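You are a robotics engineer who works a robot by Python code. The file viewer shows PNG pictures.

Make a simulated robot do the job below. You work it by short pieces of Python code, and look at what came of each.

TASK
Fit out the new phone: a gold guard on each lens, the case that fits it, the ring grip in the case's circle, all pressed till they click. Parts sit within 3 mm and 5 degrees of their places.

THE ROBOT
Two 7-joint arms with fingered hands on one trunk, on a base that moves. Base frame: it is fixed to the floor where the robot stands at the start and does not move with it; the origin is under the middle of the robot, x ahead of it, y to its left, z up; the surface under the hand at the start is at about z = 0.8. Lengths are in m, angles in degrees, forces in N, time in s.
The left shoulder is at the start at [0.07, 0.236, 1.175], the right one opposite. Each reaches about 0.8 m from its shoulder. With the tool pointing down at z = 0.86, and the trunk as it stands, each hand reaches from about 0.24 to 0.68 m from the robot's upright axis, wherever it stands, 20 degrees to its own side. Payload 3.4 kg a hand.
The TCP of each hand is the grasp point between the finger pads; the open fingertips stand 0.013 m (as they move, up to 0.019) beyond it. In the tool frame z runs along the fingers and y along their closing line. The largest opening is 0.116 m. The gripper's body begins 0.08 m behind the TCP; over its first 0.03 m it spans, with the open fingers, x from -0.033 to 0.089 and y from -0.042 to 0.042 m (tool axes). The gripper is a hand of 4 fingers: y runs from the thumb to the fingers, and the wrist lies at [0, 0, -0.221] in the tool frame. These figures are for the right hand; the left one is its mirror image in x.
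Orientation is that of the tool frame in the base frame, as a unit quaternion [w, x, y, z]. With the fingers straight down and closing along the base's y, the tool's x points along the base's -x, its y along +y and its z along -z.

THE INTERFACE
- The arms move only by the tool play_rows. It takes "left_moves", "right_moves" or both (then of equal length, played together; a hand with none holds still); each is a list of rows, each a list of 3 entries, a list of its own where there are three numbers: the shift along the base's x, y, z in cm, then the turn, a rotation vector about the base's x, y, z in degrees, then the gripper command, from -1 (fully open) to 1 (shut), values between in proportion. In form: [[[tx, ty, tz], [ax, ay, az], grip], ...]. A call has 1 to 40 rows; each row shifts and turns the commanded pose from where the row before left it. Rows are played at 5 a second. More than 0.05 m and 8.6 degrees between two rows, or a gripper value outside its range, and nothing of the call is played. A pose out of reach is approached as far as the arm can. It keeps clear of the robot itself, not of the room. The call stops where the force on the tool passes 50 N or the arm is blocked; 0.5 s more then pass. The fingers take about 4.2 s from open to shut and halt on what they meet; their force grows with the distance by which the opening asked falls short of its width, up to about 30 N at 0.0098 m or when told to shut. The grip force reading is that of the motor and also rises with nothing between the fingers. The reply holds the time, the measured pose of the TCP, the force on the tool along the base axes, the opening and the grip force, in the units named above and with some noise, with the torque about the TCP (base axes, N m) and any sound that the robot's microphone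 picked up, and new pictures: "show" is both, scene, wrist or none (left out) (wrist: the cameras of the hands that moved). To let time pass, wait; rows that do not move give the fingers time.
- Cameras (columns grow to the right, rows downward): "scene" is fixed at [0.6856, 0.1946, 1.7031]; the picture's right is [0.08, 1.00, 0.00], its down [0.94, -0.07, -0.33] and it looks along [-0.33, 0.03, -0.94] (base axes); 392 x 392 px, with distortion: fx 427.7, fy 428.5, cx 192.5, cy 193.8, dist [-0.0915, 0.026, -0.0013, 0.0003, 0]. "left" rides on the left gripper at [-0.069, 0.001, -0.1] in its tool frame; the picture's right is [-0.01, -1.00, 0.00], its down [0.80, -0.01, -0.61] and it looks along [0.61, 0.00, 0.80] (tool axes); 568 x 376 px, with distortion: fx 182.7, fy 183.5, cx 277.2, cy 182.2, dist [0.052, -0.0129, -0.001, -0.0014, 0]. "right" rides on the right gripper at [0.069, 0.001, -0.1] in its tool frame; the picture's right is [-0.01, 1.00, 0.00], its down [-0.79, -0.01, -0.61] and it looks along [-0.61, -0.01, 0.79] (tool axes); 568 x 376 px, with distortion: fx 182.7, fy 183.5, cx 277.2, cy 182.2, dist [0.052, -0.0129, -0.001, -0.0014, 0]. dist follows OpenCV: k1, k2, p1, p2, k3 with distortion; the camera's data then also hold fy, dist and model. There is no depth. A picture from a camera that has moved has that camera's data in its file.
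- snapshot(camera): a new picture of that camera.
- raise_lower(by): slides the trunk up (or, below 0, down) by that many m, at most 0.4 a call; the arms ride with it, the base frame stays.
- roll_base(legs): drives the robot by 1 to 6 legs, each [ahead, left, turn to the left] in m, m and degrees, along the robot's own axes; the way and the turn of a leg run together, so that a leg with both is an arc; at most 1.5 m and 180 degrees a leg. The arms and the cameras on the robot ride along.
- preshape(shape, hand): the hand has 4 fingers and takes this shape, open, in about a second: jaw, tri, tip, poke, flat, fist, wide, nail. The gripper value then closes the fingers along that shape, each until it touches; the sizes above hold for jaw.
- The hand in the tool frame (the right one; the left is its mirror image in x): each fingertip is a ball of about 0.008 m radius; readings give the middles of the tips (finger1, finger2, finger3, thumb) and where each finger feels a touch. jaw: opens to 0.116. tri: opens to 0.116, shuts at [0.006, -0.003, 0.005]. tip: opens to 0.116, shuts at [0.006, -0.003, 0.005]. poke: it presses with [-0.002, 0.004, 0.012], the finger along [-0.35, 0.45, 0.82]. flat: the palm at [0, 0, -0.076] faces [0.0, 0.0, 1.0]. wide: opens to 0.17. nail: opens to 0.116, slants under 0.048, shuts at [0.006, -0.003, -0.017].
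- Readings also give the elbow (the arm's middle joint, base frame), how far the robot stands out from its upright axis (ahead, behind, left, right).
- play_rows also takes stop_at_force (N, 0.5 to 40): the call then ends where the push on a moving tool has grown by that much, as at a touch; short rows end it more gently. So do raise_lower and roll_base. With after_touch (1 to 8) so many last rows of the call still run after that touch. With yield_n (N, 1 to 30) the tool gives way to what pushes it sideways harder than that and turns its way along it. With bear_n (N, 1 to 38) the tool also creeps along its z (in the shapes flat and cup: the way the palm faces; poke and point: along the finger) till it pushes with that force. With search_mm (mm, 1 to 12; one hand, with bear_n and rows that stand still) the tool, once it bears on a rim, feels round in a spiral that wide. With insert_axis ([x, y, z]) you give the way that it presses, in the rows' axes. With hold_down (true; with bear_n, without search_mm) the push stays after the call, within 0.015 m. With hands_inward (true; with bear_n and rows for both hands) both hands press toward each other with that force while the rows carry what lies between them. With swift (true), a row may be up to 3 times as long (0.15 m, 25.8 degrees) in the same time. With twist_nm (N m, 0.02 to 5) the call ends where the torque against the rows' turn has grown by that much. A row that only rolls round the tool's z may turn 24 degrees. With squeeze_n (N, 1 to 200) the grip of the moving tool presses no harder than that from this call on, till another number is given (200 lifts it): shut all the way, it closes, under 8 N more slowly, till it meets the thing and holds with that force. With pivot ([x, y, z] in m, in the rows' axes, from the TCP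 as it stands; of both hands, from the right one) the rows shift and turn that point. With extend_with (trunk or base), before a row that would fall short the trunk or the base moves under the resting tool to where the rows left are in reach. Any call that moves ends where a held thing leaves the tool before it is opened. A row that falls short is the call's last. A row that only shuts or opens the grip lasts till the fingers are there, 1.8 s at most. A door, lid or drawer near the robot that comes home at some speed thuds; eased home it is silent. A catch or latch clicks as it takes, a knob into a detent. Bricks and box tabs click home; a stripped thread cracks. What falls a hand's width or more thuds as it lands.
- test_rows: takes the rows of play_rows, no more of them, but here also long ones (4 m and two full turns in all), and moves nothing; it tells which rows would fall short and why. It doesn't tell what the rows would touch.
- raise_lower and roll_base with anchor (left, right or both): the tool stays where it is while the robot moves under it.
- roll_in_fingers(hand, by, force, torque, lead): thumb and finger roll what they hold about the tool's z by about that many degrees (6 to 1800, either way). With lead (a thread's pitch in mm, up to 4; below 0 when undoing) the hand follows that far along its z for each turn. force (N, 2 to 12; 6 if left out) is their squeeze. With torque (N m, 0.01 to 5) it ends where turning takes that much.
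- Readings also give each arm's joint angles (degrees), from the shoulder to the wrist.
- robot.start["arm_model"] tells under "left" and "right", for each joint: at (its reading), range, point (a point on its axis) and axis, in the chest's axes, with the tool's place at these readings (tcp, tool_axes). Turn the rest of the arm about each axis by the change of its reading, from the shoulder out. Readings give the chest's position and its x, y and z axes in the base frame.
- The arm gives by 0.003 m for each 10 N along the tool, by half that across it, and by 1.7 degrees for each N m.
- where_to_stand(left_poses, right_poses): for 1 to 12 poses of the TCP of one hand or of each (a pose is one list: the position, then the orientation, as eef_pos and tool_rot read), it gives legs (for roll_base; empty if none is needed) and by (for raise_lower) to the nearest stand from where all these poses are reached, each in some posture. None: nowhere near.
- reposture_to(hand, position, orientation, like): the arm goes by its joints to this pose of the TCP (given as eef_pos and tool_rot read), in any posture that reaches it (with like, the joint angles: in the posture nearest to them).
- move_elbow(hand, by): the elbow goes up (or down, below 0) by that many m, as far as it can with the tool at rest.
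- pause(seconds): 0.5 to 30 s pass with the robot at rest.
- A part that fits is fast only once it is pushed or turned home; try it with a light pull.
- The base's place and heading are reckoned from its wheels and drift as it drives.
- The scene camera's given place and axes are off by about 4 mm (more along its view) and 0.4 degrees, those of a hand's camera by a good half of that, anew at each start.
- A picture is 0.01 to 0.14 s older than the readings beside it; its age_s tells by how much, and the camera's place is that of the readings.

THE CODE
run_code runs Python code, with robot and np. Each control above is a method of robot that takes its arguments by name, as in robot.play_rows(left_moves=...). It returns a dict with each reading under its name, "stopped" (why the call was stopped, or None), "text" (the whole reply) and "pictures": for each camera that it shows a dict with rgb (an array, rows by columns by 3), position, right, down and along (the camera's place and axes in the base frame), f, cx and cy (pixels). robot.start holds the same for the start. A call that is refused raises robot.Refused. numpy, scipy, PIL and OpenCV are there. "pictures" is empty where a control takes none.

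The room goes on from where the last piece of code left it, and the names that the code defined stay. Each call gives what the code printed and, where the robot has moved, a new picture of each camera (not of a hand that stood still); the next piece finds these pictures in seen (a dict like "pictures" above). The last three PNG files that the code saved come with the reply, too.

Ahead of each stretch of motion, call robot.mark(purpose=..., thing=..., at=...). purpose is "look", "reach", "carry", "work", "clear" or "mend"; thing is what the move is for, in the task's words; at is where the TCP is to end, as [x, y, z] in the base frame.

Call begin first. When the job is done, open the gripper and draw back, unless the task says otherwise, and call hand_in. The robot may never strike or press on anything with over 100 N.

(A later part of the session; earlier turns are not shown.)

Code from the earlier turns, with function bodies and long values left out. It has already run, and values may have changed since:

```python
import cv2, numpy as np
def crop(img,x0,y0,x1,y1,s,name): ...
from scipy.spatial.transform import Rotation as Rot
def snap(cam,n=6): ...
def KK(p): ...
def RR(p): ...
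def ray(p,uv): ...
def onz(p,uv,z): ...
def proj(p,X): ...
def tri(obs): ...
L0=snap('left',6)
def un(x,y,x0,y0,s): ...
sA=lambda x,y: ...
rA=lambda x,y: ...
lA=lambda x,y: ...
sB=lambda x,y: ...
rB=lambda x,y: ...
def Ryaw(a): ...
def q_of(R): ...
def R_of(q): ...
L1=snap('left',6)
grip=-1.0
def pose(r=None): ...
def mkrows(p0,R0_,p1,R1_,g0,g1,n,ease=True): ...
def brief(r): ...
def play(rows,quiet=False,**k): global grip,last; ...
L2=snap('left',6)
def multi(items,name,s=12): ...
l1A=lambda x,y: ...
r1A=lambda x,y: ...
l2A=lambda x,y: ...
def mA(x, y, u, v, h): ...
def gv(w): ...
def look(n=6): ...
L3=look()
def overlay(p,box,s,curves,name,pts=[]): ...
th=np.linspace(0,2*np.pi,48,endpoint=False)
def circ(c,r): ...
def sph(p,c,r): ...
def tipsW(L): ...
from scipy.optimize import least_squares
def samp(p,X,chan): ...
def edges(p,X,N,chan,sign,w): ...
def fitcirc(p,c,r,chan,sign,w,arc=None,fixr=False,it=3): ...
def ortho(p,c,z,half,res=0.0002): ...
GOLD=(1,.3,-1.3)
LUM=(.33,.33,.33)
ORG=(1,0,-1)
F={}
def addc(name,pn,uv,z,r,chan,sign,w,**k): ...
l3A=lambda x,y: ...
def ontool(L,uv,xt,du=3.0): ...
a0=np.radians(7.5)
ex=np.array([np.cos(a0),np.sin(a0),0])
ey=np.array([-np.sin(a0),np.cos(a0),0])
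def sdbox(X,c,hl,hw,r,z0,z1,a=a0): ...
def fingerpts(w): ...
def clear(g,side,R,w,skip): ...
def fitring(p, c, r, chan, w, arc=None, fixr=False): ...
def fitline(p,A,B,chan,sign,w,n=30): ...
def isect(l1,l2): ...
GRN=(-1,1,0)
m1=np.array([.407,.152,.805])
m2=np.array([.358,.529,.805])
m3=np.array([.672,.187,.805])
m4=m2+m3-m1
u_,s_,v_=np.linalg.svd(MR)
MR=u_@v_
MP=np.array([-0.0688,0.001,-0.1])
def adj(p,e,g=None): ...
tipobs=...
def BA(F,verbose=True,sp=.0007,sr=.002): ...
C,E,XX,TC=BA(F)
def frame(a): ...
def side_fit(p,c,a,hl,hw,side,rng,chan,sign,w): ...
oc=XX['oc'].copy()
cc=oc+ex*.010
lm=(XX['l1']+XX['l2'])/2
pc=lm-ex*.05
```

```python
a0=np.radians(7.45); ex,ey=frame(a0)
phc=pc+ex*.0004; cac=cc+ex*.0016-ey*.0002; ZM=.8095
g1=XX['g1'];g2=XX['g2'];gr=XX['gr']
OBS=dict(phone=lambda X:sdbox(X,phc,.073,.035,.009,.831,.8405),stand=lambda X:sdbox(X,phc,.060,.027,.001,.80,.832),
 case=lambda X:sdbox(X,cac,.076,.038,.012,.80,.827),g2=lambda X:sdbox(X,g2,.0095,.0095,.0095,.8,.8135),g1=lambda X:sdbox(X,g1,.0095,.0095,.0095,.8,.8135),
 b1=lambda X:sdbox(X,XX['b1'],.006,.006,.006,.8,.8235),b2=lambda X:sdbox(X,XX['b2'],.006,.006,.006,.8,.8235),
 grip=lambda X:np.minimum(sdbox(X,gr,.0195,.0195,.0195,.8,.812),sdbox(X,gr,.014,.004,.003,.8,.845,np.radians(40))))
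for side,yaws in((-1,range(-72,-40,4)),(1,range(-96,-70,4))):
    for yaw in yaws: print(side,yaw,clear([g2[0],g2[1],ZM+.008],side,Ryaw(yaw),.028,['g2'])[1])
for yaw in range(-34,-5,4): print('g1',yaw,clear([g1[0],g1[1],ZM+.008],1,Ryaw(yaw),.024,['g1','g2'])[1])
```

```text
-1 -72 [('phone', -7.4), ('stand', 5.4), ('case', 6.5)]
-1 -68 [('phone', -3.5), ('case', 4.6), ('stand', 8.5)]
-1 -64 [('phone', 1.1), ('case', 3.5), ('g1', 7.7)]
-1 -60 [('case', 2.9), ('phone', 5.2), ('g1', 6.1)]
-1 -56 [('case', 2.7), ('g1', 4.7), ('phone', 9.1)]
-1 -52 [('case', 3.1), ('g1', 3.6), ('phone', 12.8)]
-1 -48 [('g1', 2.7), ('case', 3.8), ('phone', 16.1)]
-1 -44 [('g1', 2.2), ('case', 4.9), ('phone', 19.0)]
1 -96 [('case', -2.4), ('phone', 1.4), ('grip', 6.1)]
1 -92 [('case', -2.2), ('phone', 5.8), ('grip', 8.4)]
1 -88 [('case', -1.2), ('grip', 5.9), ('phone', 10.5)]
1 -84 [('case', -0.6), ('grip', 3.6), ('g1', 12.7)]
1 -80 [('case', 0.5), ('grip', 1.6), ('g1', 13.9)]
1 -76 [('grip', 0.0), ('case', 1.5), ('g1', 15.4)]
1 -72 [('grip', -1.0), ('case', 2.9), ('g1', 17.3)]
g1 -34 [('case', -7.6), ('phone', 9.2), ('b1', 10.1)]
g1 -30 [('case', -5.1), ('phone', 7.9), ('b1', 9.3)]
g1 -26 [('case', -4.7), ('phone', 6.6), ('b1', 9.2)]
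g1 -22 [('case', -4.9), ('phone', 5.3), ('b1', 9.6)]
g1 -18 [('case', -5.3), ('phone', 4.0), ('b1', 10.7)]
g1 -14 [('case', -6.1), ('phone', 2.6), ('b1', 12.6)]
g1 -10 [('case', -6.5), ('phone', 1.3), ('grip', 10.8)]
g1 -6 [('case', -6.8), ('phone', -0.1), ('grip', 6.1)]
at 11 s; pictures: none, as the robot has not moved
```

```python
from scipy.interpolate import PchipInterpolator
OFF=np.array([.002,.0002,-.0013])
def camtcp(p):
    Rt=RR(p).T@MR; return p['position']-Rt@MP,Rot.from_matrix(Rt)
def path(wps,start=None):
    # wps: list of (rows to get there, pos(reading frame), R, grip)
    p0,R0_=start or pose()
    T=np.r_[0,np.cumsum([w[0] for w in wps])]
    V=np.array([np.r_[p0,0,0,0,grip]]+[np.r_[w[1],(w[2]*R0_.inv()).as_rotvec(),w[3]] for w in wps])
    f=PchipInterpolator(np.r_[-1,T,T[-1]+1],np.vstack([V[0],V,V[-1]])); Y=f(np.arange(T[-1]+1))
    G=np.interp(np.arange(T[-1]+1),T,V[:,6])
    Rs=[Rot.from_rotvec(y[3:6])*R0_ for y in Y]
    rows=[[((Y[i+1,:3]-Y[i,:3])*100).tolist(),(Rs[i+1]*Rs[i].inv()).as_rotvec(degrees=True).tolist(),float(G[i+1])] for i in range(len(Y)-1)]
    path.poses=list(zip(Y[:,:3],Rs)); return rows
def pathclear(w,skip=()):
    FP,FR=fingerpts(w); out=[]
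    for p,R in path.poses:
        X=p-OFF+R.apply(FP); cl={k:(f(X)-FR).min() for k,f in OBS.items() if k not in skip}; k=min(cl,key=cl.get); out.append((k,round(float(cl[k])*1e3,1)))
    print(out)
PIN=np.array([-.019,-.0005,-.0186])
Rg=Ryaw(-52); tg=np.array([g2[0],g2[1],ZM+.018])-Rg.apply(PIN)+OFF
p,R=pose()
mid=p+(tg-p)*.85; mid[2]=p[2]-.008
rows=path([(6,mid,Ryaw(-57),grip),(5,tg,Rg,grip)]); pathclear(.028); print(tg)
print(robot.test_rows(left_moves=rows)['text'])
robot.mark(purpose="reach",thing="gold guard",at=(tg-[0,0,.01]).tolist())
r=play(rows)
L4=look(); print(camtcp(L4)[0],pose()[0])
crop(L4['rgb'],160,60,420,240,5,'a.png')
```

```text
[('phone', 15.0), ('phone', 14.7), ('phone', 13.9), ('phone', 12.6), ('phone', 13.3), ('phone', 16.5), ('phone', 18.4), ('phone', 17.5), ('phone', 15.4), ('phone', 13.7), ('g2', 12.5), ('g2', 10.3)]
[0.6229 0.3254 0.8076]
every row is in reach
left fingertips at the last pose, as now bent (base frame): [[0.65, 0.323, 0.828], [0.627, 0.353, 0.828], [0.594, 0.327, 0.826], [0.618, 0.297, 0.826]]
clock: 13.4
left_eef_pos: [0.623, 0.3257, 0.8087]
left_tool_rot: [0.0, 0.439, 0.898, -0.001]
left_contact_force: [0.3, -1.0, 0.6]
left_wrist_torque: [0.01, 0.02, 0.01]
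left_gripper_width: 0.0301
left_gripper_force: 0.0
left_shape: nail
left_fingertips: [[-0.0202, 0.0235, -0.0179], [0.0192, 0.0235, -0.0165], [0.0193, -0.0224, -0.0189], [-0.0187, -0.0225, -0.0169]]
left_joint angles: [-65.8, 133.6, 28.5, 95.3, 107.5, -46.7, 70.6]
left joints allow a turn about the tool's z of: [240.0, -110.0]
[0.6192 0.3261 0.8098] [0.623  0.3257 0.8087]
at 13 s; pictures: scene, left, a.png
```

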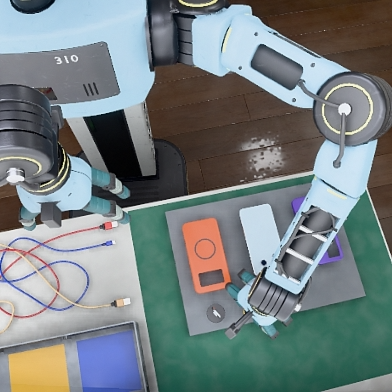

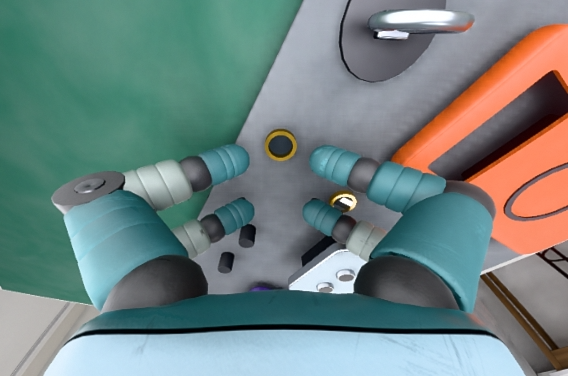

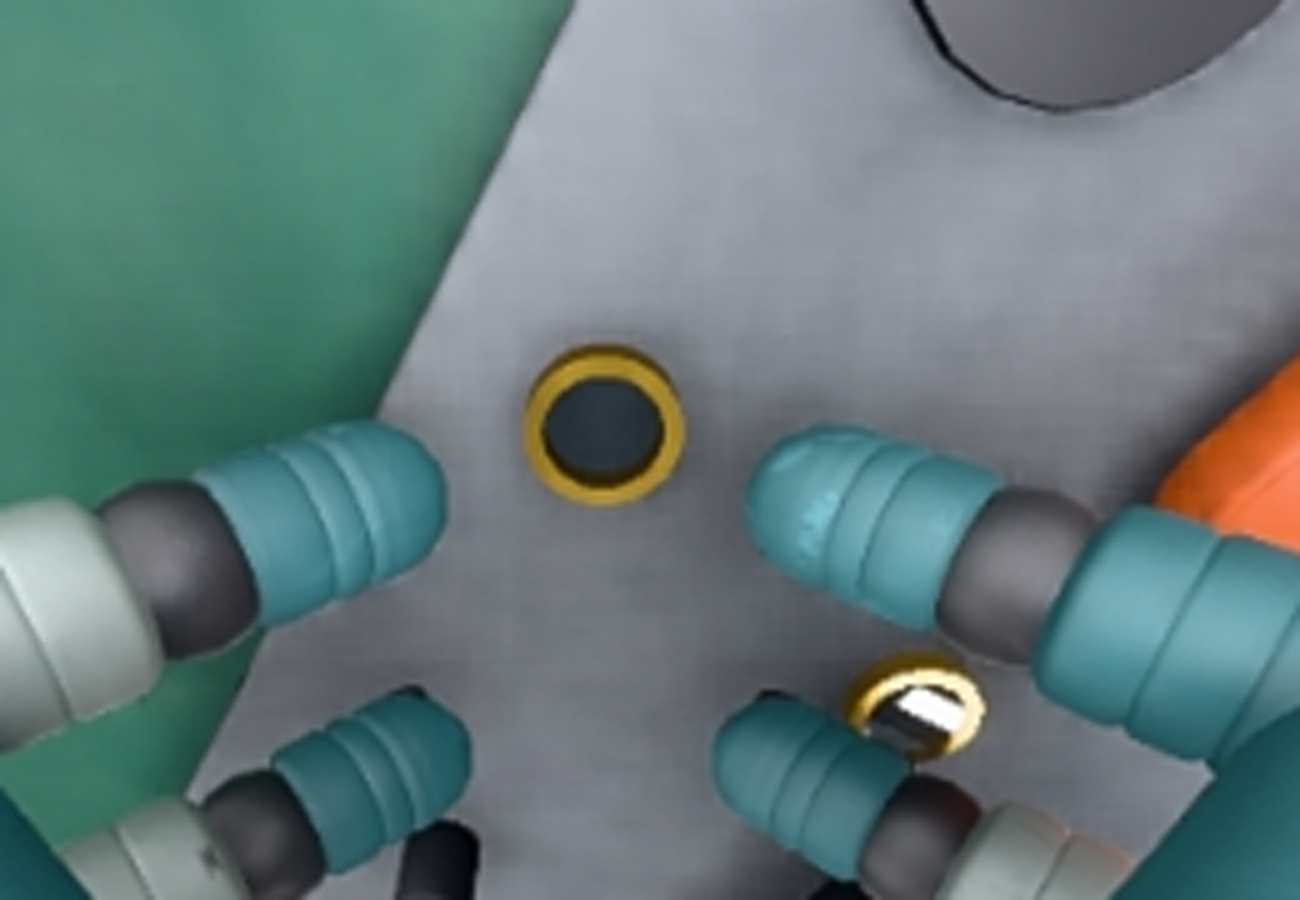

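```python
def A(p): return adj(p,E['L'])
def addc2(name,pn,r,chan,sign,w,uv=None,**k):
    p=A(globals()[pn]); c0=XX[name] if uv is None else onz(p,uv,XX[name][2])
    c,r,e=fitcirc(p,c0,r,chan,sign,w,**k); F[name][pn]=proj(p,c); print(name,pn,c,round(r*1e3,2),round(e,2))
addc2('g2','L4',.0093,GOLD,-1,.002,uv=l3A(604,430),arc=np.arange(38-95,38+96,8))
print(fitcirc(A(L4),onz(A(L4),l3A(604,430),.8135),.0068,GOLD,1,.002))
addc2('gr','L4',.0192,LUM,1,.003,arc=np.arange(70,200,5),fixr=True); F['gr'].pop('L4')
multi([(L4,(335,280),25),(L4,(236,250),30),(L4,(343,202),16),(L4,(238,205),20),(L4,(318,205),20),(L4,(405,40),75)],'a.png')
```

```text
g2 L4 [0.6297 0.3103 0.8129] 9.66 0.09
(array([0.6303, 0.3106, 0.8135]), np.float64(0.00673857623230476), np.float64(0.04912712004592496))
gr L4 [0.6277 0.2446 0.8112] 19.2 0.06
at 13 s; pictures: a.png
```

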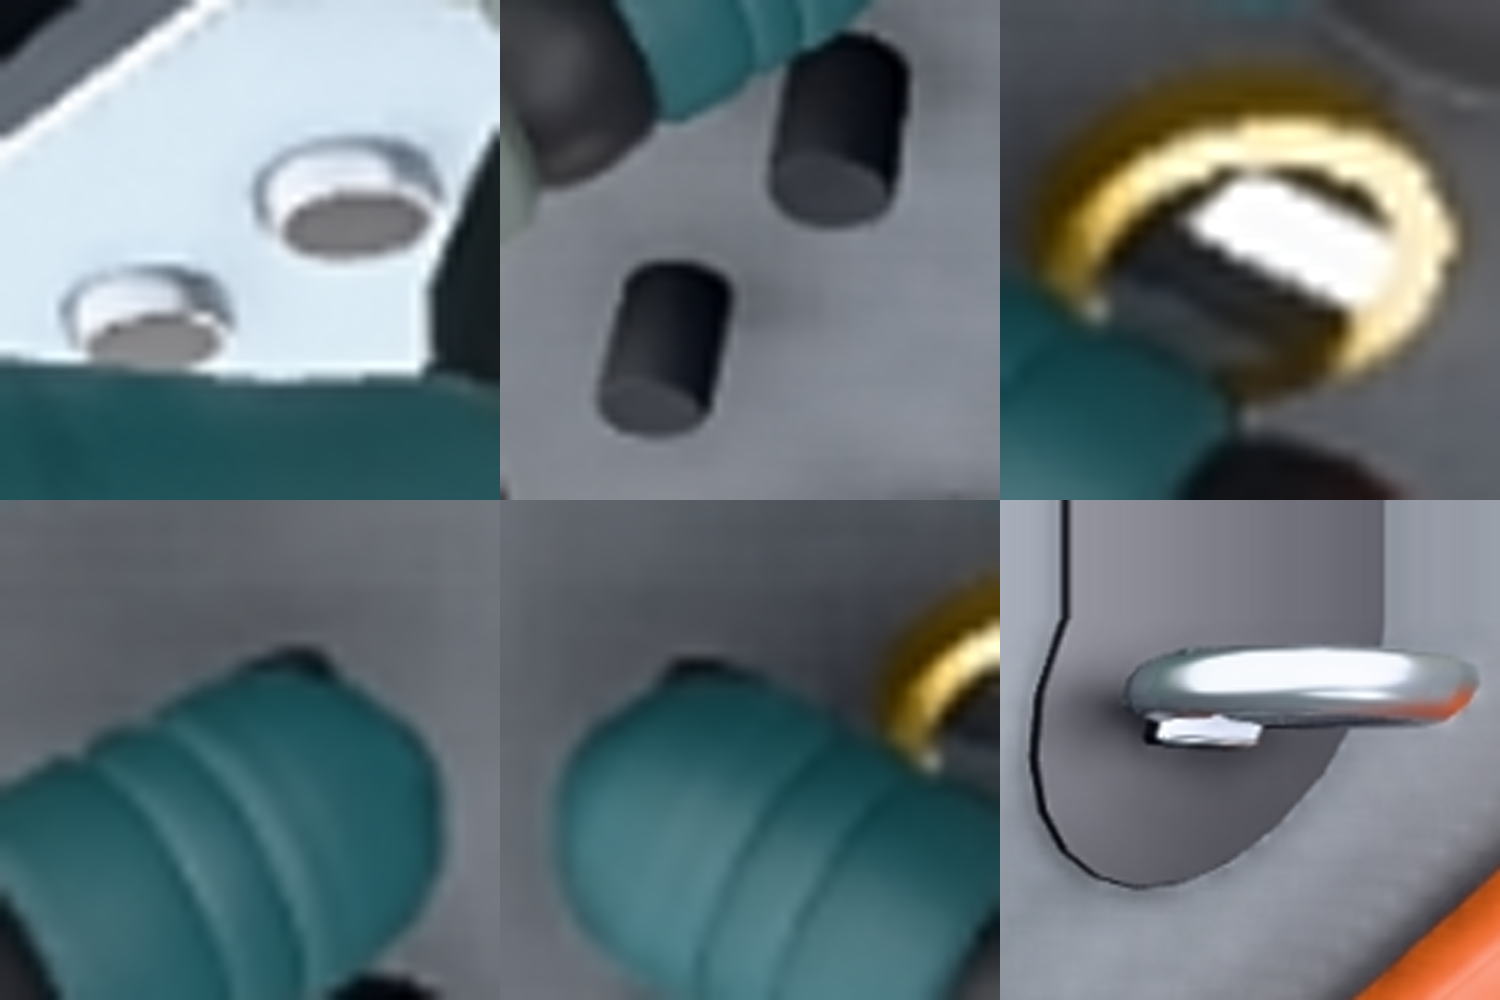

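```python
def fromtcp(L):
    if 'raw' not in L: L['raw']={k:L[k] for k in('position','right','down','along')}
    p,R=L['tcp']; L['position']=p+R.apply(MP); L['right'],L['down'],L['along']=R.apply(MR); return L
F['g2']['L4']=proj(A(L4),fitcirc(A(L4),onz(A(L4),l3A(604,430),.8135),.0095,GOLD,-1,.002,arc=np.arange(38-95,38+96,8))[0])
F['b1']['L4']=mA(828,190,236,250,30);F['b2']['L4']=mA(654,405,236,250,30);F['l1']['L4']=mA(357,225,335,280,25)
C,E,XX,TC=BA(F,verbose=True)
L0['tcp']=pose(robot.start);L1['tcp']=(np.array([0.5084,0.4545,1.0632]),R_of([-0.001,-0.001,1,-0.001]))
for L in(L0,L1,L2,L3,L4): fromtcp(L)
print('-----')
C,E,XX,TC=BA(F,verbose=True)
```

```text
cost 32.70473023587506 {'S': array([-0.0036, -0.0004, -0.0092,  0.004 ,  0.0018, -0.0015]), 'R': array([ 0.0025,  0.0002, -0.0023,  0.0009,  0.0022,  0.0018]), 'L': array([-0.0004,  0.0009,  0.0027, -0.0043,  0.0006,  0.0004])} [ 0.0005 -0.      0.0019]
L0 [-0.0005 -0.0004 -0.0003 -0.0007  0.0014  0.0006]
L1 [ 0.0002 -0.0002  0.0003 -0.0003  0.0002  0.0001]
L2 [ 0.0006  0.0002 -0.0008 -0.0008 -0.0011 -0.    ]
L3 [-0.0007  0.0003  0.0009  0.0006  0.0008 -0.0009]
L4 [ 0.0005  0.     -0.0005 -0.0003 -0.0005  0.0003]
R0 [ 0.0006  0.0004 -0.0006 -0.0005 -0.0017  0.0012]
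R1 [-0.0007 -0.0002  0.0009  0.0012  0.002  -0.0012]
S0 [ 0.     -0.0001  0.0001  0.0002  0.0003  0.0001]
g1 [0.5694 0.3164 0.8149] [0.0006 0.0006 0.0011] {'S0': 0.11, 'L1': 0.1, 'L2': 0.14, 'L3': 0.04, 'R1': 0.21}
g2 [0.6312 0.3093 0.8151] [0.0006 0.0006 0.0011] {'S0': 0.3, 'L2': 0.04, 'L3': 0.04, 'L4': 0.06}
l1 [0.5384 0.3502 0.8434] [0.0006 0.0006 0.001 ] {'S0': 0.15, 'L2': 0.1, 'L1': 0.33, 'R1': 0.52, 'L4': 0.01}
l2 [0.5356 0.3726 0.8442] [0.0006 0.0007 0.0011] {'S0': 0.06, 'L2': 0.08, 'L1': 0.13, 'R1': 0.44}
b1 [0.6043 0.3851 0.8243] [0.0006 0.0008 0.001 ] {'S0': 0.19, 'R1': 0.79, 'L1': 0.47, 'L2': 0.23, 'L4': 0.47}
b2 [0.5984 0.4295 0.8241] [0.0007 0.0008 0.0011] {'S0': 0.2, 'R1': 0.7, 'L1': 0.23, 'L2': 0.18, 'L4': 0.11}
oc [0.4973 0.2332 0.8288] [0.0006 0.0006 0.0011] {'S0': 0.12, 'R0': 0.27, 'R1': 0.1, 'L1': 0.04, 'L2': 0.01, 'L3': 0.04}
pc [0.4601 0.4765 0.829 ] [0.0008 0.0008 0.0012] {'S0': 0.16, 'R0': 0.22, 'R1': 0.09, 'L1': 0.22, 'L2': 0.02}
gr [0.6291 0.2443 0.8121] [0.0007 0.0007 0.0013] {'S0': 0.07, 'R0': 0.06, 'R1': 0.1, 'L2': 0.03}
m1 [0.4029 0.152  0.8091] [0.0009 0.0008 0.0016] {'S0': 0.28, 'R0': 0.23, 'R1': 0.23, 'L0': 0.03}
m2 [0.3535 0.5291 0.8109] [0.0011 0.001  0.0016] {'S0': 0.22, 'R0': 0.19, 'L0': 0.1, 'L1': 0.21}
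m3 [0.6708 0.187  0.8092] [0.0008 0.0008 0.0016] {'S0': 0.2, 'R0': 0.32, 'R1': 0.09}
m4 [0.6216 0.5629 0.8118] [0.0009 0.0012 0.0014] {'S0': 0.21, 'R1': 0.03, 'L2': 0.11, 'L3': 0.06}
[array([-0.0293, -0.3257]), array([0.3211, 1.3252]), array([-0.9872,  0.5596]), array([ 0.2023, -1.2797])] [-0.0664  0.0013 -0.0984]
-----
cost 30.821758867238383 {'S': array([-0.0026, -0.0001, -0.0102,  0.0018,  0.0008, -0.001 ]), 'R': array([ 0.0025,  0.0008, -0.0013, -0.    ,  0.0005,  0.0012]), 'L': array([-0.0005,  0.0011,  0.0029, -0.0033,  0.0019,  0.0011])} [0.0009 0.001  0.0021]
L0 [-0.0004 -0.0001 -0.0001  0.0003  0.001   0.0011]
L1 [ 0.0002 -0.0007  0.0006 -0.002   0.0001  0.0002]
L2 [-0.0001  0.0001 -0.0006 -0.0001 -0.0002 -0.0002]
L3 [ 0.0003  0.0001  0.0005  0.0003 -0.0003 -0.0021]
L4 [-0.0002  0.0003 -0.0007 -0.0004 -0.0003  0.001 ]
R0 [ 0.0005  0.0002 -0.0006 -0.001  -0.0014  0.0009]
R1 [-0.0005  0.0001  0.0008  0.0014  0.0014 -0.001 ]
S0 [ 0.     -0.0001  0.0001  0.0001  0.0001  0.0001]
g1 [0.5718 0.3165 0.813 ] [0.0005 0.0006 0.0011] {'S0': 0.11, 'L1': 0.1, 'L2': 0.13, 'L3': 0.03, 'R1': 0.21}
g2 [0.6339 0.3095 0.8127] [0.0006 0.0006 0.0011] {'S0': 0.22, 'L2': 0.07, 'L3': 0.02, 'L4': 0.08}
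l1 [0.5407 0.3504 0.8417] [0.0006 0.0006 0.001 ] {'S0': 0.15, 'L2': 0.08, 'L1': 0.39, 'R1': 0.58, 'L4': 0.01}
l2 [0.538  0.3729 0.8424] [0.0006 0.0007 0.0011] {'S0': 0.08, 'L2': 0.08, 'L1': 0.13, 'R1': 0.47}
b1 [0.6068 0.3855 0.8223] [0.0006 0.0008 0.0011] {'S0': 0.15, 'R1': 0.79, 'L1': 0.56, 'L2': 0.27, 'L4': 0.62}
b2 [0.6009 0.43   0.8222] [0.0006 0.0008 0.0011] {'S0': 0.17, 'R1': 0.7, 'L1': 0.17, 'L2': 0.15, 'L4': 0.05}
oc [0.4995 0.2331 0.8272] [0.0006 0.0006 0.0011] {'S0': 0.11, 'R0': 0.29, 'R1': 0.13, 'L1': 0.01, 'L2': 0.0, 'L3': 0.03}
pc [0.4623 0.4769 0.8269] [0.0008 0.0008 0.0012] {'S0': 0.16, 'R0': 0.26, 'R1': 0.07, 'L1': 0.2, 'L2': 0.01}
gr [0.6317 0.2441 0.8105] [0.0006 0.0007 0.0013] {'S0': 0.07, 'R0': 0.07, 'R1': 0.1, 'L2': 0.03}
m1 [0.4049 0.1517 0.8072] [0.0009 0.0008 0.0015] {'S0': 0.23, 'R0': 0.16, 'R1': 0.22, 'L0': 0.05}
m2 [0.3556 0.5294 0.8088] [0.0011 0.001  0.0016] {'S0': 0.16, 'R0': 0.2, 'L0': 0.08, 'L1': 0.19}
m3 [0.6735 0.1868 0.8076] [0.0008 0.0008 0.0016] {'S0': 0.2, 'R0': 0.32, 'R1': 0.09}
m4 [0.6242 0.5638 0.8094] [0.0008 0.0012 0.0014] {'S0': 0.21, 'R1': 0.04, 'L2': 0.09, 'L3': 0.08}
[array([-0.1375, -0.4193]), array([0.2263, 1.3837]), array([-0.9766,  0.553 ]), array([ 0.2316, -1.4218])] [-0.0662  0.0014 -0.0984]
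at 13 s; pictures: none, as the robot has not moved
```

```python
sh=XX['l1']-np.array([0.5386,0.3503,0.8428]); phc=phc+sh; cac=cac+XX['oc']-np.array([0.4974,0.2331,0.828]); OFF=np.zeros(3); ZM=.8083
g1=XX['g1'];g2=XX['g2'];gr=XX['gr']
p,R=pose(); gw=onz(A(L4),F['g2']['L4'],.8130); gt=R.inv().apply(gw-p); print(gt)
d=R.apply([gt[0]+.019,gt[1]-.0002,0]); print(d)
robot.mark(purpose="reach",thing="gold guard",at=(p+d-[0,0,.008]).tolist())
rows=[[[d[0]*50,d[1]*50,-.15],[0,0,0],grip]]*2+[[[0,0,0],[0,0,0],grip]]*4
r=play(rows,bear_n=3)
L5=fromtcp(look()); crop(L5['rgb'],160,60,420,240,5,'a.png')
```

```text
[-0.0196 -0.0014 -0.0043]
[-0.0009 -0.0014  0.    ]
clock: 14.9
left_eef_pos: [0.6211, 0.3244, 0.8005]
left_tool_rot: [0.0, 0.439, 0.898, -0.001]
left_contact_force: [0.4, 1.1, 0.7]
left_mean force: [0.25, 0.07, -0.39]
left_wrist_torque: [0.02, -0.01, -0.01]
left_gripper_width: 0.0301
left_gripper_force: 0.0
left_shape: nail
left_fingertips: [[-0.0202, 0.0235, -0.0179], [0.0192, 0.0235, -0.0165], [0.0193, -0.0224, -0.0189], [-0.0187, -0.0225, -0.0169]]
left_joint angles: [-67.2, 134.2, 28.4, 94.8, 107.2, -45.5, 70.9]
left joints allow a turn about the tool's z of: [240.0, -110.0]
at 15 s; pictures: scene, left, a.png
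```

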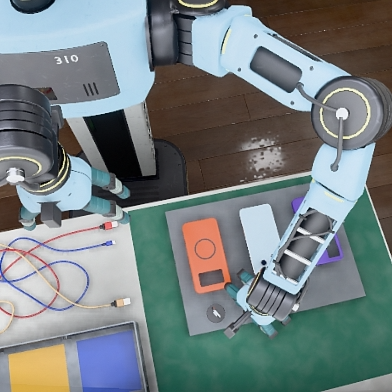

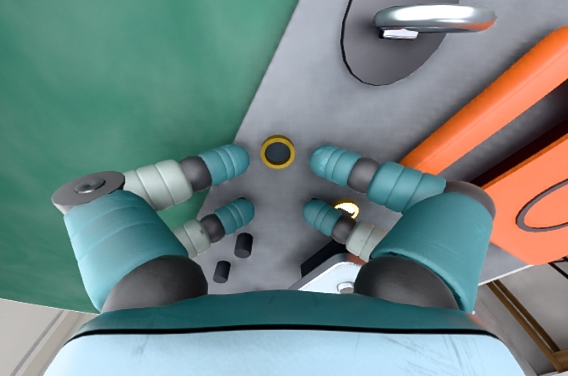

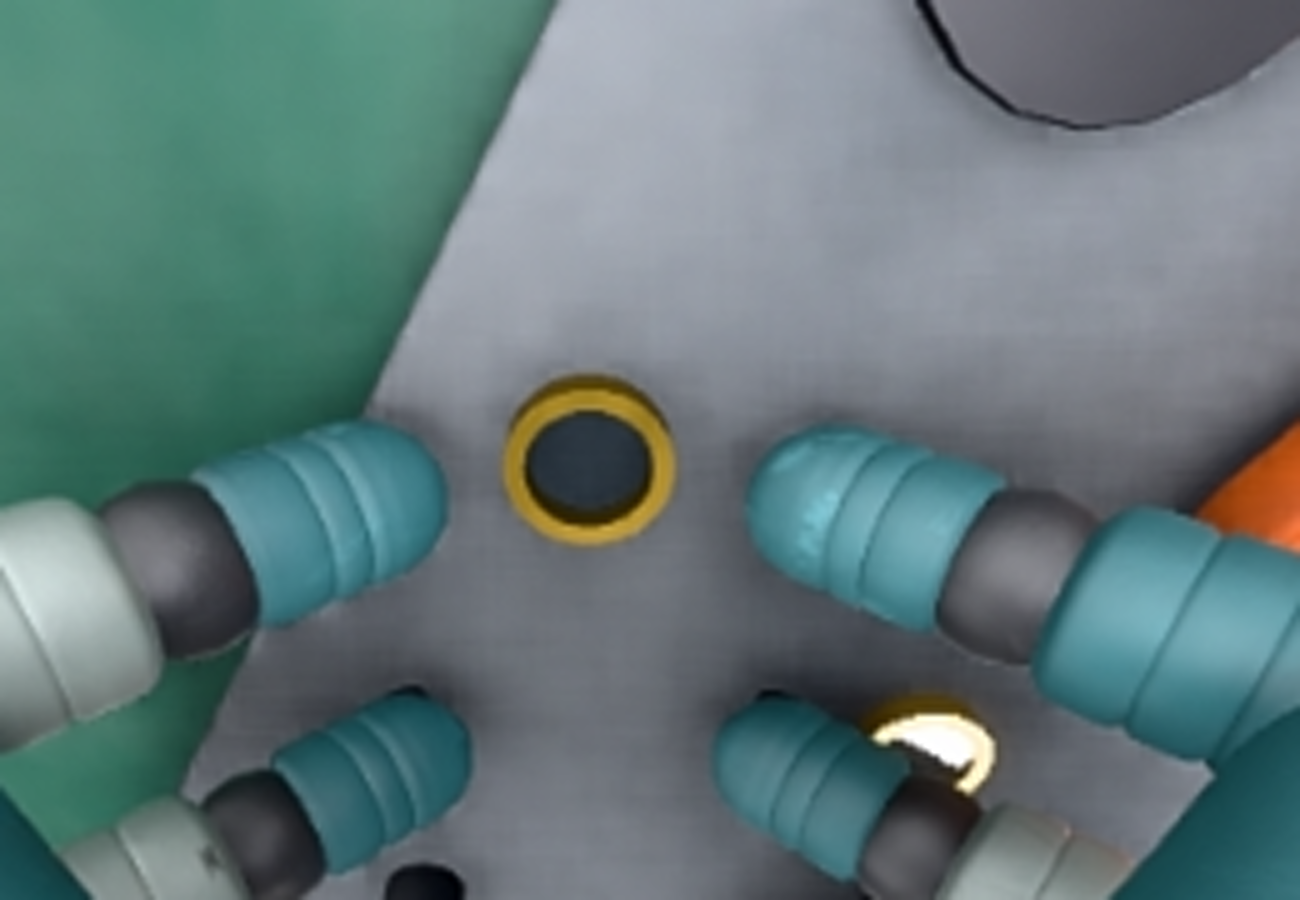

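```python
Z=[0,0,0]
r=play([[Z,Z,grip]]*7,bear_n=3)
zc=r['left_eef_pos'][2]
if r['left_mean force'][2]>1.2:
    r=play([[Z,Z,1.0]]*3,bear_n=3,squeeze_n=5)
L6=fromtcp(look()); crop(L6['rgb'],200,100,360,240,7,'a.png')
```

```text
clock: 16.7
left_eef_pos: [0.621, 0.3243, 0.8001]
left_tool_rot: [0.001, 0.44, 0.898, -0.001]
left_contact_force: [0.1, 0.1, 2.8]
left_mean force: [-0.11, 0.05, 2.64]
left_wrist_torque: [-0.05, 0.05, -0.04]
left_gripper_width: 0.0299
left_gripper_force: 0.1
left_shape: nail
left_fingertips: [[-0.0202, 0.0235, -0.0179], [0.0192, 0.0235, -0.0165], [0.0189, -0.023, -0.0171], [-0.0187, -0.0225, -0.0169]]
left_touch: [-, [0.0201, 0.0215, -0.0083], [0.0204, -0.0223, -0.0087], [-0.0187, -0.0212, -0.0077]]
left_joint angles: [-66.9, 134.7, 27.7, 94.7, 107.9, -45.0, 70.7]
left joints allow a turn about the tool's z of: [240.0, -110.0]
clock: 18.7
left_eef_pos: [0.621, 0.3241, 0.8001]
left_tool_rot: [0.002, 0.44, 0.898, -0.001]
left_contact_force: [-0.6, -0.1, 3.3]
left_mean force: [0.06, -0.13, 2.74]
left_wrist_torque: [-0.01, -0.06, 0.03]
left_gripper_width: 0.007
left_gripper_force: 5.1
left_shape: nail
left_fingertips: [[-0.0191, 0.0121, -0.0191], [0.0183, 0.0072, -0.0186], [0.0187, -0.0065, -0.0196], [-0.0192, -0.012, -0.0187]]
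left_touch: [[-0.0194, 0.0088, -0.0098], -, -, [-0.0185, -0.0087, -0.0118]]
left_joint angles: [-66.9, 134.7, 27.7, 94.8, 107.8, -44.9, 70.7]
left joints allow a turn about the tool's z of: [240.0, -110.0]
at 19 s; pictures: scene, left, a.png
```

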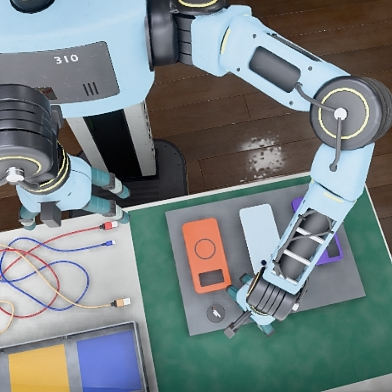

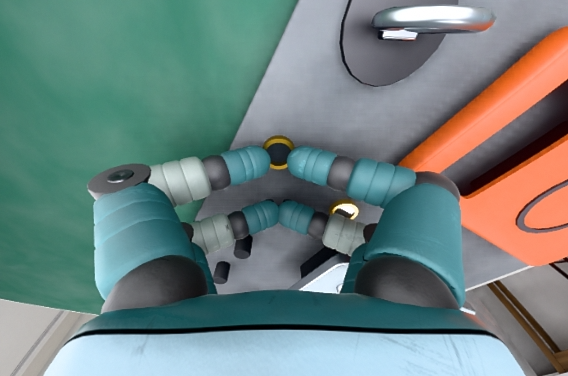

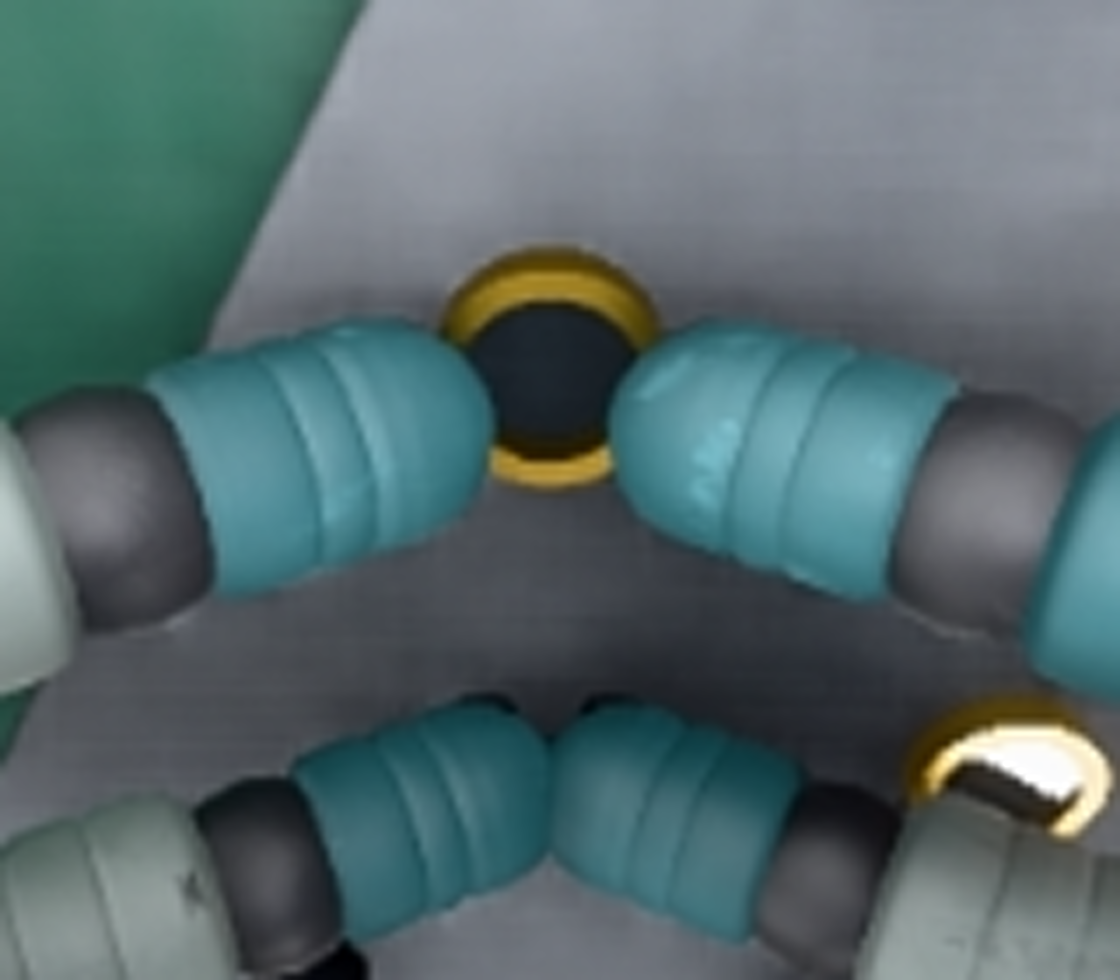

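```python
def toolcam(L):
    q=dict(L); q['position']=MP.copy(); q['right'],q['down'],q['along']=MR; return adj(q,E['L'])
ARC_IN=np.r_[np.arange(135,226,5)]; ARC_OUT=np.arange(-25,26,4)
def guard_in_tool(L,c0,ri=.00675,ro=.0095,fixz=False,full=False):
    p=toolcam(L); c=np.array(c0,float)
    sets=[(ARC_IN,ri,1),(ARC_OUT,ro,-1),(ARC_OUT,ri,1)]
    if full: sets=[(np.arange(0,360,8),ri,1),(np.arange(-90,91,6),ro,-1)]
    for it in range(4):
        U=[];Rr=[]
        for arc,r_,sg in sets:
            a=np.radians(arc);N=np.c_[np.cos(a),np.sin(a),0*a]
            Ee,ok,g=edges(p,c+r_*N,N,(1,.5,-.9),sg,.0016); U.append(proj(p,Ee[ok]).reshape(-1,2)); Rr+=[r_]*ok.sum()
        U=np.vstack(U);Rr=np.array(Rr)
        def f(x):
            X=onz(p,U,x[2]); return np.r_[(np.hypot(X[:,0]-x[0],X[:,1]-x[1])-Rr)*1e3,(x[2]-c0[2])*(1e6 if fixz else 1e1)]
        s=least_squares(f,c,loss='soft_l1',f_scale=.15,x_scale=1e-3); c=s.x
    return c,round(float(np.median(abs(s.fun))),3)
print(guard_in_tool(L5,[-.019,0,-.0127],full=True),guard_in_tool(L5,[-.019,0,-.0127],fixz=True,full=True),guard_in_tool(L5,[-.019,0,-.0127]))
print(guard_in_tool(L6,[-.019,0,-.0127]),guard_in_tool(L6,[-.019,0,-.0127],fixz=True))
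GT=guard_in_tool(L6,[-.019,0,-.0127],fixz=True)[0]
p,R=pose(); l2=XX['l2'];l1=XX['l1']
tg=np.r_[(l2-Rg.apply(GT))[:2],.8420-.008+.007]
robot.mark(purpose="carry",thing="gold guard",at=(tg-[0,0,.010]).tolist())
rows=path([(3,p+[0,0,.022],Rg,1),(4,p+(tg-p)*[.1,.1,0]+[0,0,.050],Rg,1),(7,tg+(p-tg)*[.08,.08,0]+[0,0,.009],Rg,1),(3,tg,Rg,1)]); pathclear(.008,['g2'])
r=play(rows)
L7=fromtcp(look()); crop(L7['rgb'],200,90,360,230,7,'a.png'); print(guard_in_tool(L7,GT),guard_in_tool(L7,GT,fixz=True),tg)
```

```text
(array([-0.0188,  0.0008, -0.0114]), 0.164) (array([-0.0195,  0.0008, -0.0127]), 0.199) (array([-0.019 ,  0.0008, -0.0119]), 0.169)
(array([-0.0188,  0.0004, -0.0123]), 0.183) (array([-0.019 ,  0.0004, -0.0127]), 0.194)
[('case', 6.2), ('case', 10.0), ('phone', 13.7), ('phone', 18.0), ('phone', 22.6), ('phone', 26.7), ('phone', 29.7), ('phone', 29.6), ('phone', 25.9), ('phone', 21.6), ('phone', 20.4), ('phone', 20.4), ('phone', 20.4), ('phone', 20.3), ('phone', 20.3), ('phone', 18.0), ('phone', 13.6), ('phone', 11.3)]
clock: 22.5
left_eef_pos: [0.5264, 0.3877, 0.8392]
left_tool_rot: [-0.001, 0.437, 0.9, 0.001]
left_contact_force: [0.6, 0.6, -0.2]
left_wrist_torque: [-0.01, -0.01, -0.02]
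left_gripper_width: 0.0064
left_gripper_force: 5.1
left_shape: nail
left_fingertips: [[-0.0191, 0.0121, -0.0191], [0.0183, 0.0072, -0.0186], [0.0187, -0.0065, -0.0196], [-0.0189, -0.0122, -0.0175]]
left_touch: [[-0.0193, 0.0098, -0.0114], -, -, [-0.018, -0.0085, -0.01]]
left_joint angles: [-34.2, 111.8, 2.9, 115.8, 93.2, -53.0, 70.2]
left joints allow a turn about the tool's z of: [240.0, -100.0]
(array([-0.0185,  0.0002, -0.0114]), 0.141) (array([-0.0192,  0.0002, -0.0127]), 0.113) [0.526  0.3876 0.841 ]
at 22 s; pictures: scene, left, a.png
```

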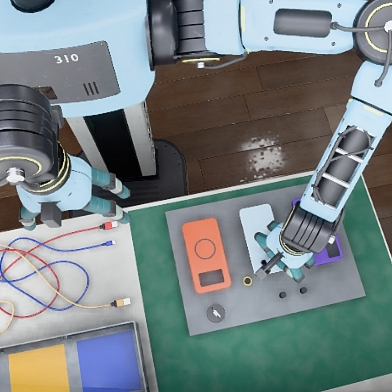

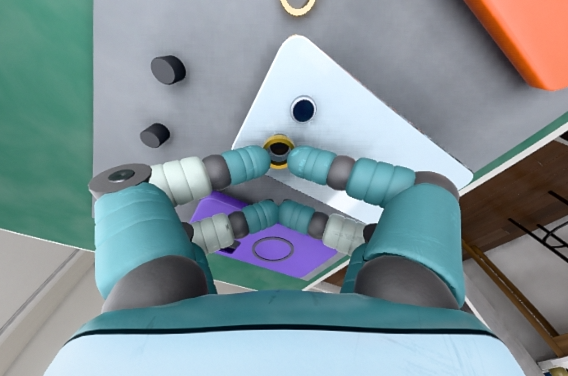

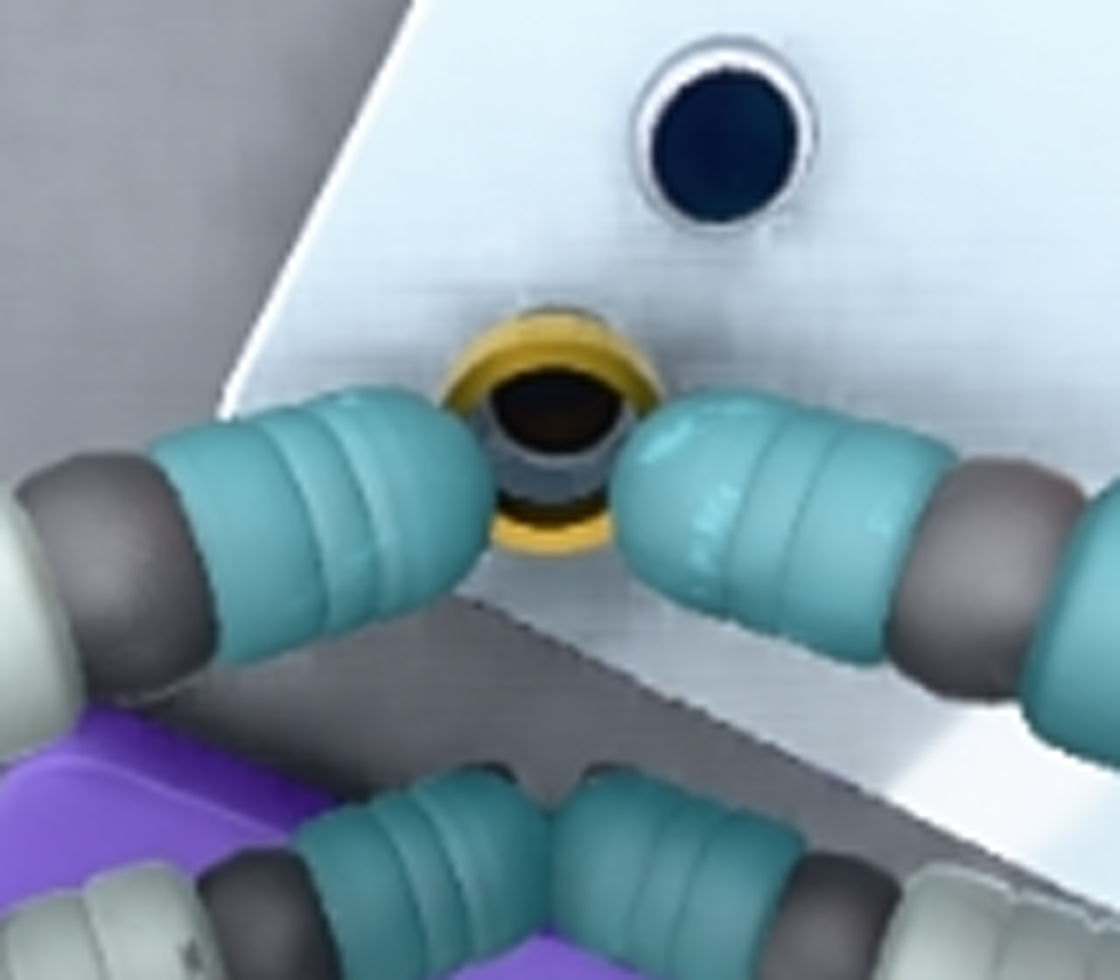

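```python
l7A=lambda x,y:un(x,y,200,90,7)
addc2('l1','L7',.0054,LUM,1,.0015,uv=l7A(724,145))
addc2('l2','L7',.0053,LUM,1,.0012,uv=l7A(553,397),arc=np.arange(38-75,38+76,6),fixr=True)
c,r_,e=fitring(A(L7),XX['pc'],.0208,(0,-1,1),.005); F['pc']['L7']=proj(A(L7),c); print(c,r_,e)
for k in('b1','b2'):
    d=XX[k]-L7['position']; a=np.degrees(np.arctan2(d[1],d[0]))
    addc2(k,'L7',.006,LUM,1,.002,arc=np.arange(a-90,a+91,6))
C,E,XX,TC=BA(F)
p,R=pose(); tc=toolcam(L7)
for k in('l1','l2'):
    cam=RR(C['L7'])@(XX[k]-C['L7']['position']); print(k,'tool',tc['position']+cam@RR(tc))
print(guard_in_tool(L7,GT),guard_in_tool(L7,[-.019,0,-.0123],fixz=True))
```

```text
l1 L7 [0.5405 0.3503 0.8417] 5.33 0.02
l2 L7 [0.5378 0.3728 0.8424] 5.3 0.06
[0.4626 0.4763 0.8269] 0.02061598510552335 0.05650090683711681
b1 L7 [0.6062 0.3855 0.8223] 6.17 0.02
b2 L7 [0.6006 0.4301 0.8222] 6.16 0.04
cost 31.52475296619469 {'S': array([-0.0028, -0.0001, -0.0105,  0.0019,  0.0009, -0.0012]), 'R': array([ 0.0023,  0.0007, -0.0014, -0.0002,  0.0007,  0.001 ]), 'L': array([-0.0005,  0.001 ,  0.0028, -0.0036,  0.0019,  0.0008])} [0.0008 0.001  0.0022]
L0 [-0.0004 -0.0001 -0.0001  0.0003  0.0011  0.0011]
L1 [ 0.0002 -0.0007  0.0005 -0.002   0.0001  0.0002]
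L2 [-0.0002  0.0002 -0.0007 -0.0004 -0.0003 -0.0003]
L3 [ 0.0003  0.0001  0.0004  0.0002 -0.0003 -0.0022]
L4 [-0.0002  0.0002 -0.0007 -0.0003 -0.0004  0.0012]
L7 [ 0.0002 -0.0001  0.0002  0.0002  0.0003  0.0001]
R0 [ 0.0005  0.0002 -0.0006 -0.0011 -0.0014  0.0009]
R1 [-0.0005  0.0001  0.0008  0.0014  0.0014 -0.001 ]
S0 [ 0.     -0.0001  0.0001  0.0001  0.0001  0.0001]
g1 [0.5717 0.3165 0.8128] [0.0005 0.0006 0.001 ] {'S0': 0.11, 'L1': 0.1, 'L2': 0.13, 'L3': 0.04, 'R1': 0.22}
g2 [0.6339 0.3095 0.8126] [0.0005 0.0006 0.001 ] {'S0': 0.23, 'L2': 0.08, 'L3': 0.02, 'L4': 0.09}
l1 [0.5407 0.3503 0.8418] [0.0005 0.0006 0.0009] {'S0': 0.13, 'L2': 0.09, 'L1': 0.47, 'R1': 0.59, 'L4': 0.02, 'L7': 0.03}
l2 [0.5379 0.3729 0.8422] [0.0005 0.0006 0.001 ] {'S0': 0.1, 'L2': 0.08, 'L1': 0.11, 'R1': 0.47, 'L7': 0.01}
b1 [0.6067 0.3856 0.8221] [0.0006 0.0007 0.001 ] {'S0': 0.13, 'R1': 0.77, 'L1': 0.54, 'L2': 0.36, 'L4': 0.67, 'L7': 0.09}
b2 [0.6009 0.4302 0.8222] [0.0006 0.0008 0.001 ] {'S0': 0.14, 'R1': 0.72, 'L1': 0.21, 'L2': 0.24, 'L4': 0.02, 'L7': 0.16}
oc [0.4994 0.233  0.827 ] [0.0006 0.0006 0.001 ] {'S0': 0.11, 'R0': 0.29, 'R1': 0.13, 'L1': 0.01, 'L2': 0.0, 'L3': 0.03}
pc [0.4621 0.4771 0.8266] [0.0007 0.0007 0.0011] {'S0': 0.17, 'R0': 0.25, 'R1': 0.08, 'L1': 0.2, 'L2': 0.04, 'L7': 0.06}
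gr [0.6317 0.2441 0.8103] [0.0006 0.0006 0.0013] {'S0': 0.07, 'R0': 0.08, 'R1': 0.1, 'L2': 0.03}
m1 [0.4048 0.1516 0.807 ] [0.0008 0.0008 0.0015] {'S0': 0.23, 'R0': 0.17, 'R1': 0.22, 'L0': 0.05}
m2 [0.3553 0.5296 0.8085] [0.001  0.0009 0.0015] {'S0': 0.16, 'R0': 0.2, 'L0': 0.08, 'L1': 0.17}
m3 [0.6735 0.1867 0.8075] [0.0008 0.0008 0.0015] {'S0': 0.2, 'R0': 0.31, 'R1': 0.09}
m4 [0.6242 0.564  0.8093] [0.0008 0.0012 0.0013] {'S0': 0.21, 'R1': 0.03, 'L2': 0.09, 'L3': 0.07}
[array([-0.0896, -0.3787]), array([0.2473, 1.3595]), array([-1.0106,  0.5485]), array([ 0.2001, -1.3569])] [-0.0663  0.0014 -0.0984]
l1 tool [-0.0381 -0.0121 -0.0024]
l2 tool [-0.0185 -0.0002 -0.0028]
(array([-0.0186,  0.0002, -0.0114]), 0.14) (array([-0.019 ,  0.0002, -0.0123]), 0.105)
at 22 s; pictures: none, as the robot has not moved
```

```python
d=R.apply([.0004,-.0003,0])
rows=[[[d[0]*50,d[1]*50,-.15],Z,1.0]]*2+[[Z,Z,1.0]]*9
r=play(rows,bear_n=3)
L8=fromtcp(look()); crop(L8['rgb'],200,90,360,230,7,'a.png'); print(guard_in_tool(L8,GT),guard_in_tool(L8,[-.019,0,-.0123],fixz=True))
c,r_,e=fitcirc(A(L8),XX['l1'],.0053,LUM,1,.002); print(c,r_); p,R=pose(); print(R.inv().apply(c+XX['l2']-XX['l1']-p))
```

```text
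clock: 24.8
left_eef_pos: [0.5254, 0.388, 0.8315]
left_tool_rot: [0.0, 0.437, 0.9, 0.001]
left_contact_force: [-1.0, 0.3, 2.7]
left_mean force: [-0.14, 0.1, 1.19]
left_wrist_torque: [-0.04, -0.03, 0.01]
left_gripper_width: 0.0065
left_gripper_force: 4.8
left_shape: nail
left_fingertips: [[-0.0191, 0.0121, -0.0191], [0.0183, 0.0072, -0.0186], [0.0187, -0.0065, -0.0196], [-0.0189, -0.0122, -0.0175]]
left_touch: [[-0.0188, 0.0089, -0.0111], -, -, [-0.0177, -0.0089, -0.0109]]
left_joint angles: [-36.9, 111.9, 4.0, 115.1, 92.5, -51.5, 70.5]
left joints allow a turn about the tool's z of: [240.0, -100.0]
heard: snap
(array([-0.0175,  0.0003, -0.0099]), 0.129) (array([-0.0188,  0.0004, -0.0123]), 0.146)
[0.5402 0.3504 0.8418] 0.005381349530167143
[-0.0192  0.0003 -0.0107]
at 25 s; pictures: scene, left, a.png
```

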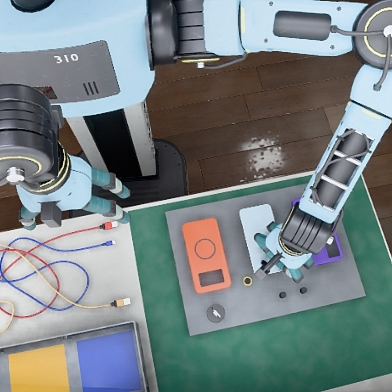

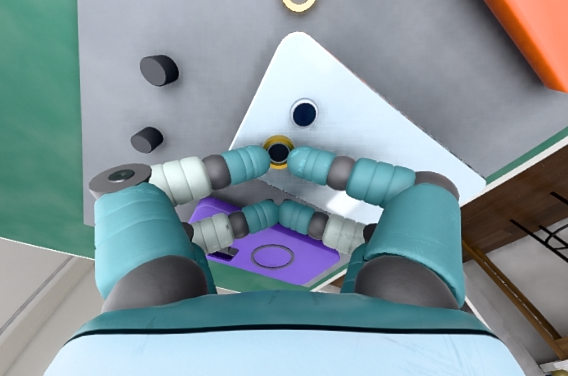

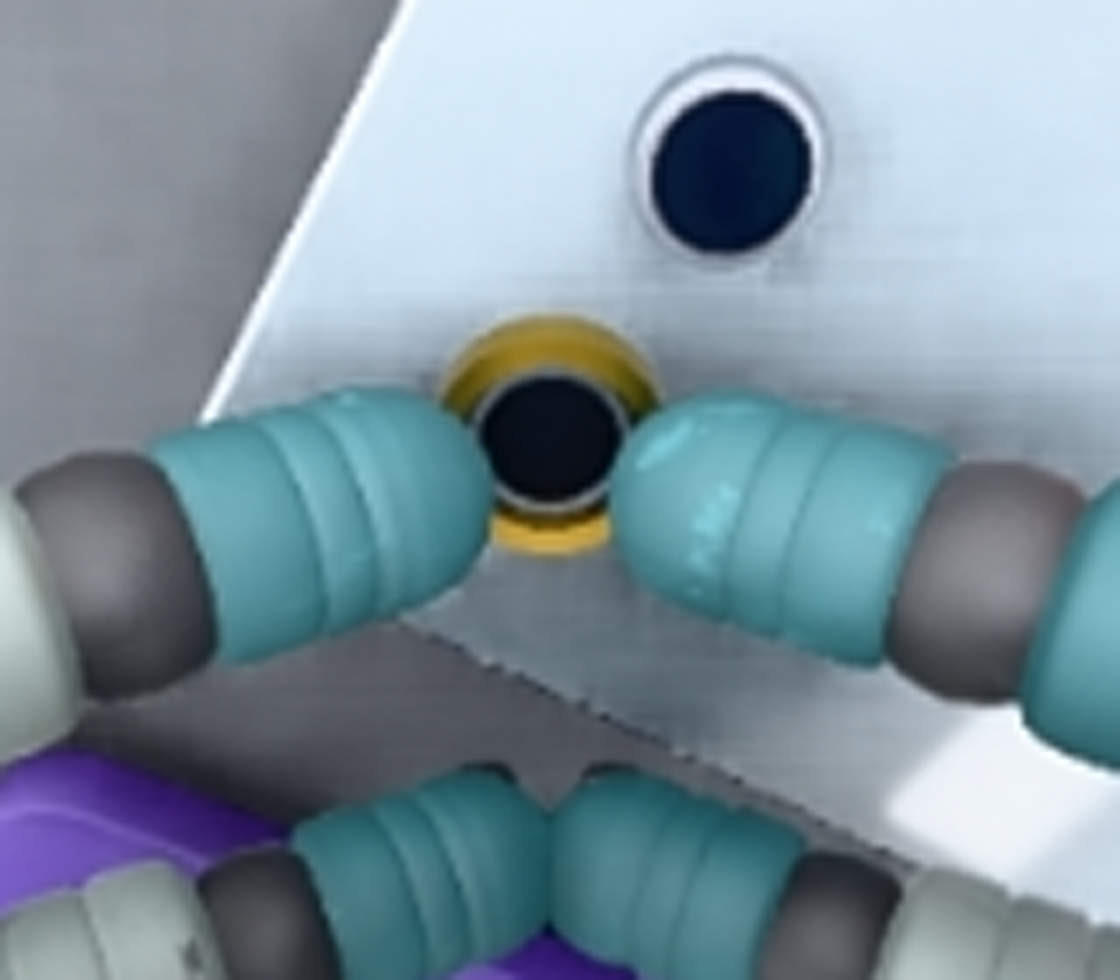

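```python
p,R=pose()
robot.mark(purpose="work",thing="gold guard",at=p.tolist())
r=play([[Z,Z,1.0]]*6,bear_n=8)
L9=fromtcp(look()); crop(L9['rgb'],230,90,330,190,7,'a.png')
r=play([[[0,0,.08],Z,1.0]]*4+[[Z,Z,1.0]]*3,stop_at_force=None) if False else r
```

```text
clock: 26.2
left_eef_pos: [0.5275, 0.3886, 0.8304]
left_tool_rot: [0.001, 0.436, 0.9, 0.0]
left_contact_force: [-2.0, 0.9, 6.1]
left_mean force: [-1.32, 1.56, 6.65]
left_wrist_torque: [-0.13, -0.06, -0.04]
left_gripper_width: 0.0069
left_gripper_force: 4.7
left_shape: nail
left_fingertips: [[-0.0191, 0.0121, -0.0191], [0.0183, 0.0072, -0.0186], [0.0187, -0.0065, -0.0196], [-0.019, -0.0122, -0.0191]]
left_touch: [[-0.0199, 0.0086, -0.0106], -, -, [-0.0176, -0.0074, -0.0114]]
left_joint angles: [-37.2, 111.8, 4.1, 115.0, 92.5, -51.3, 70.4]
left joints allow a turn about the tool's z of: [240.0, -100.0]
at 26 s; pictures: scene, a.png
```

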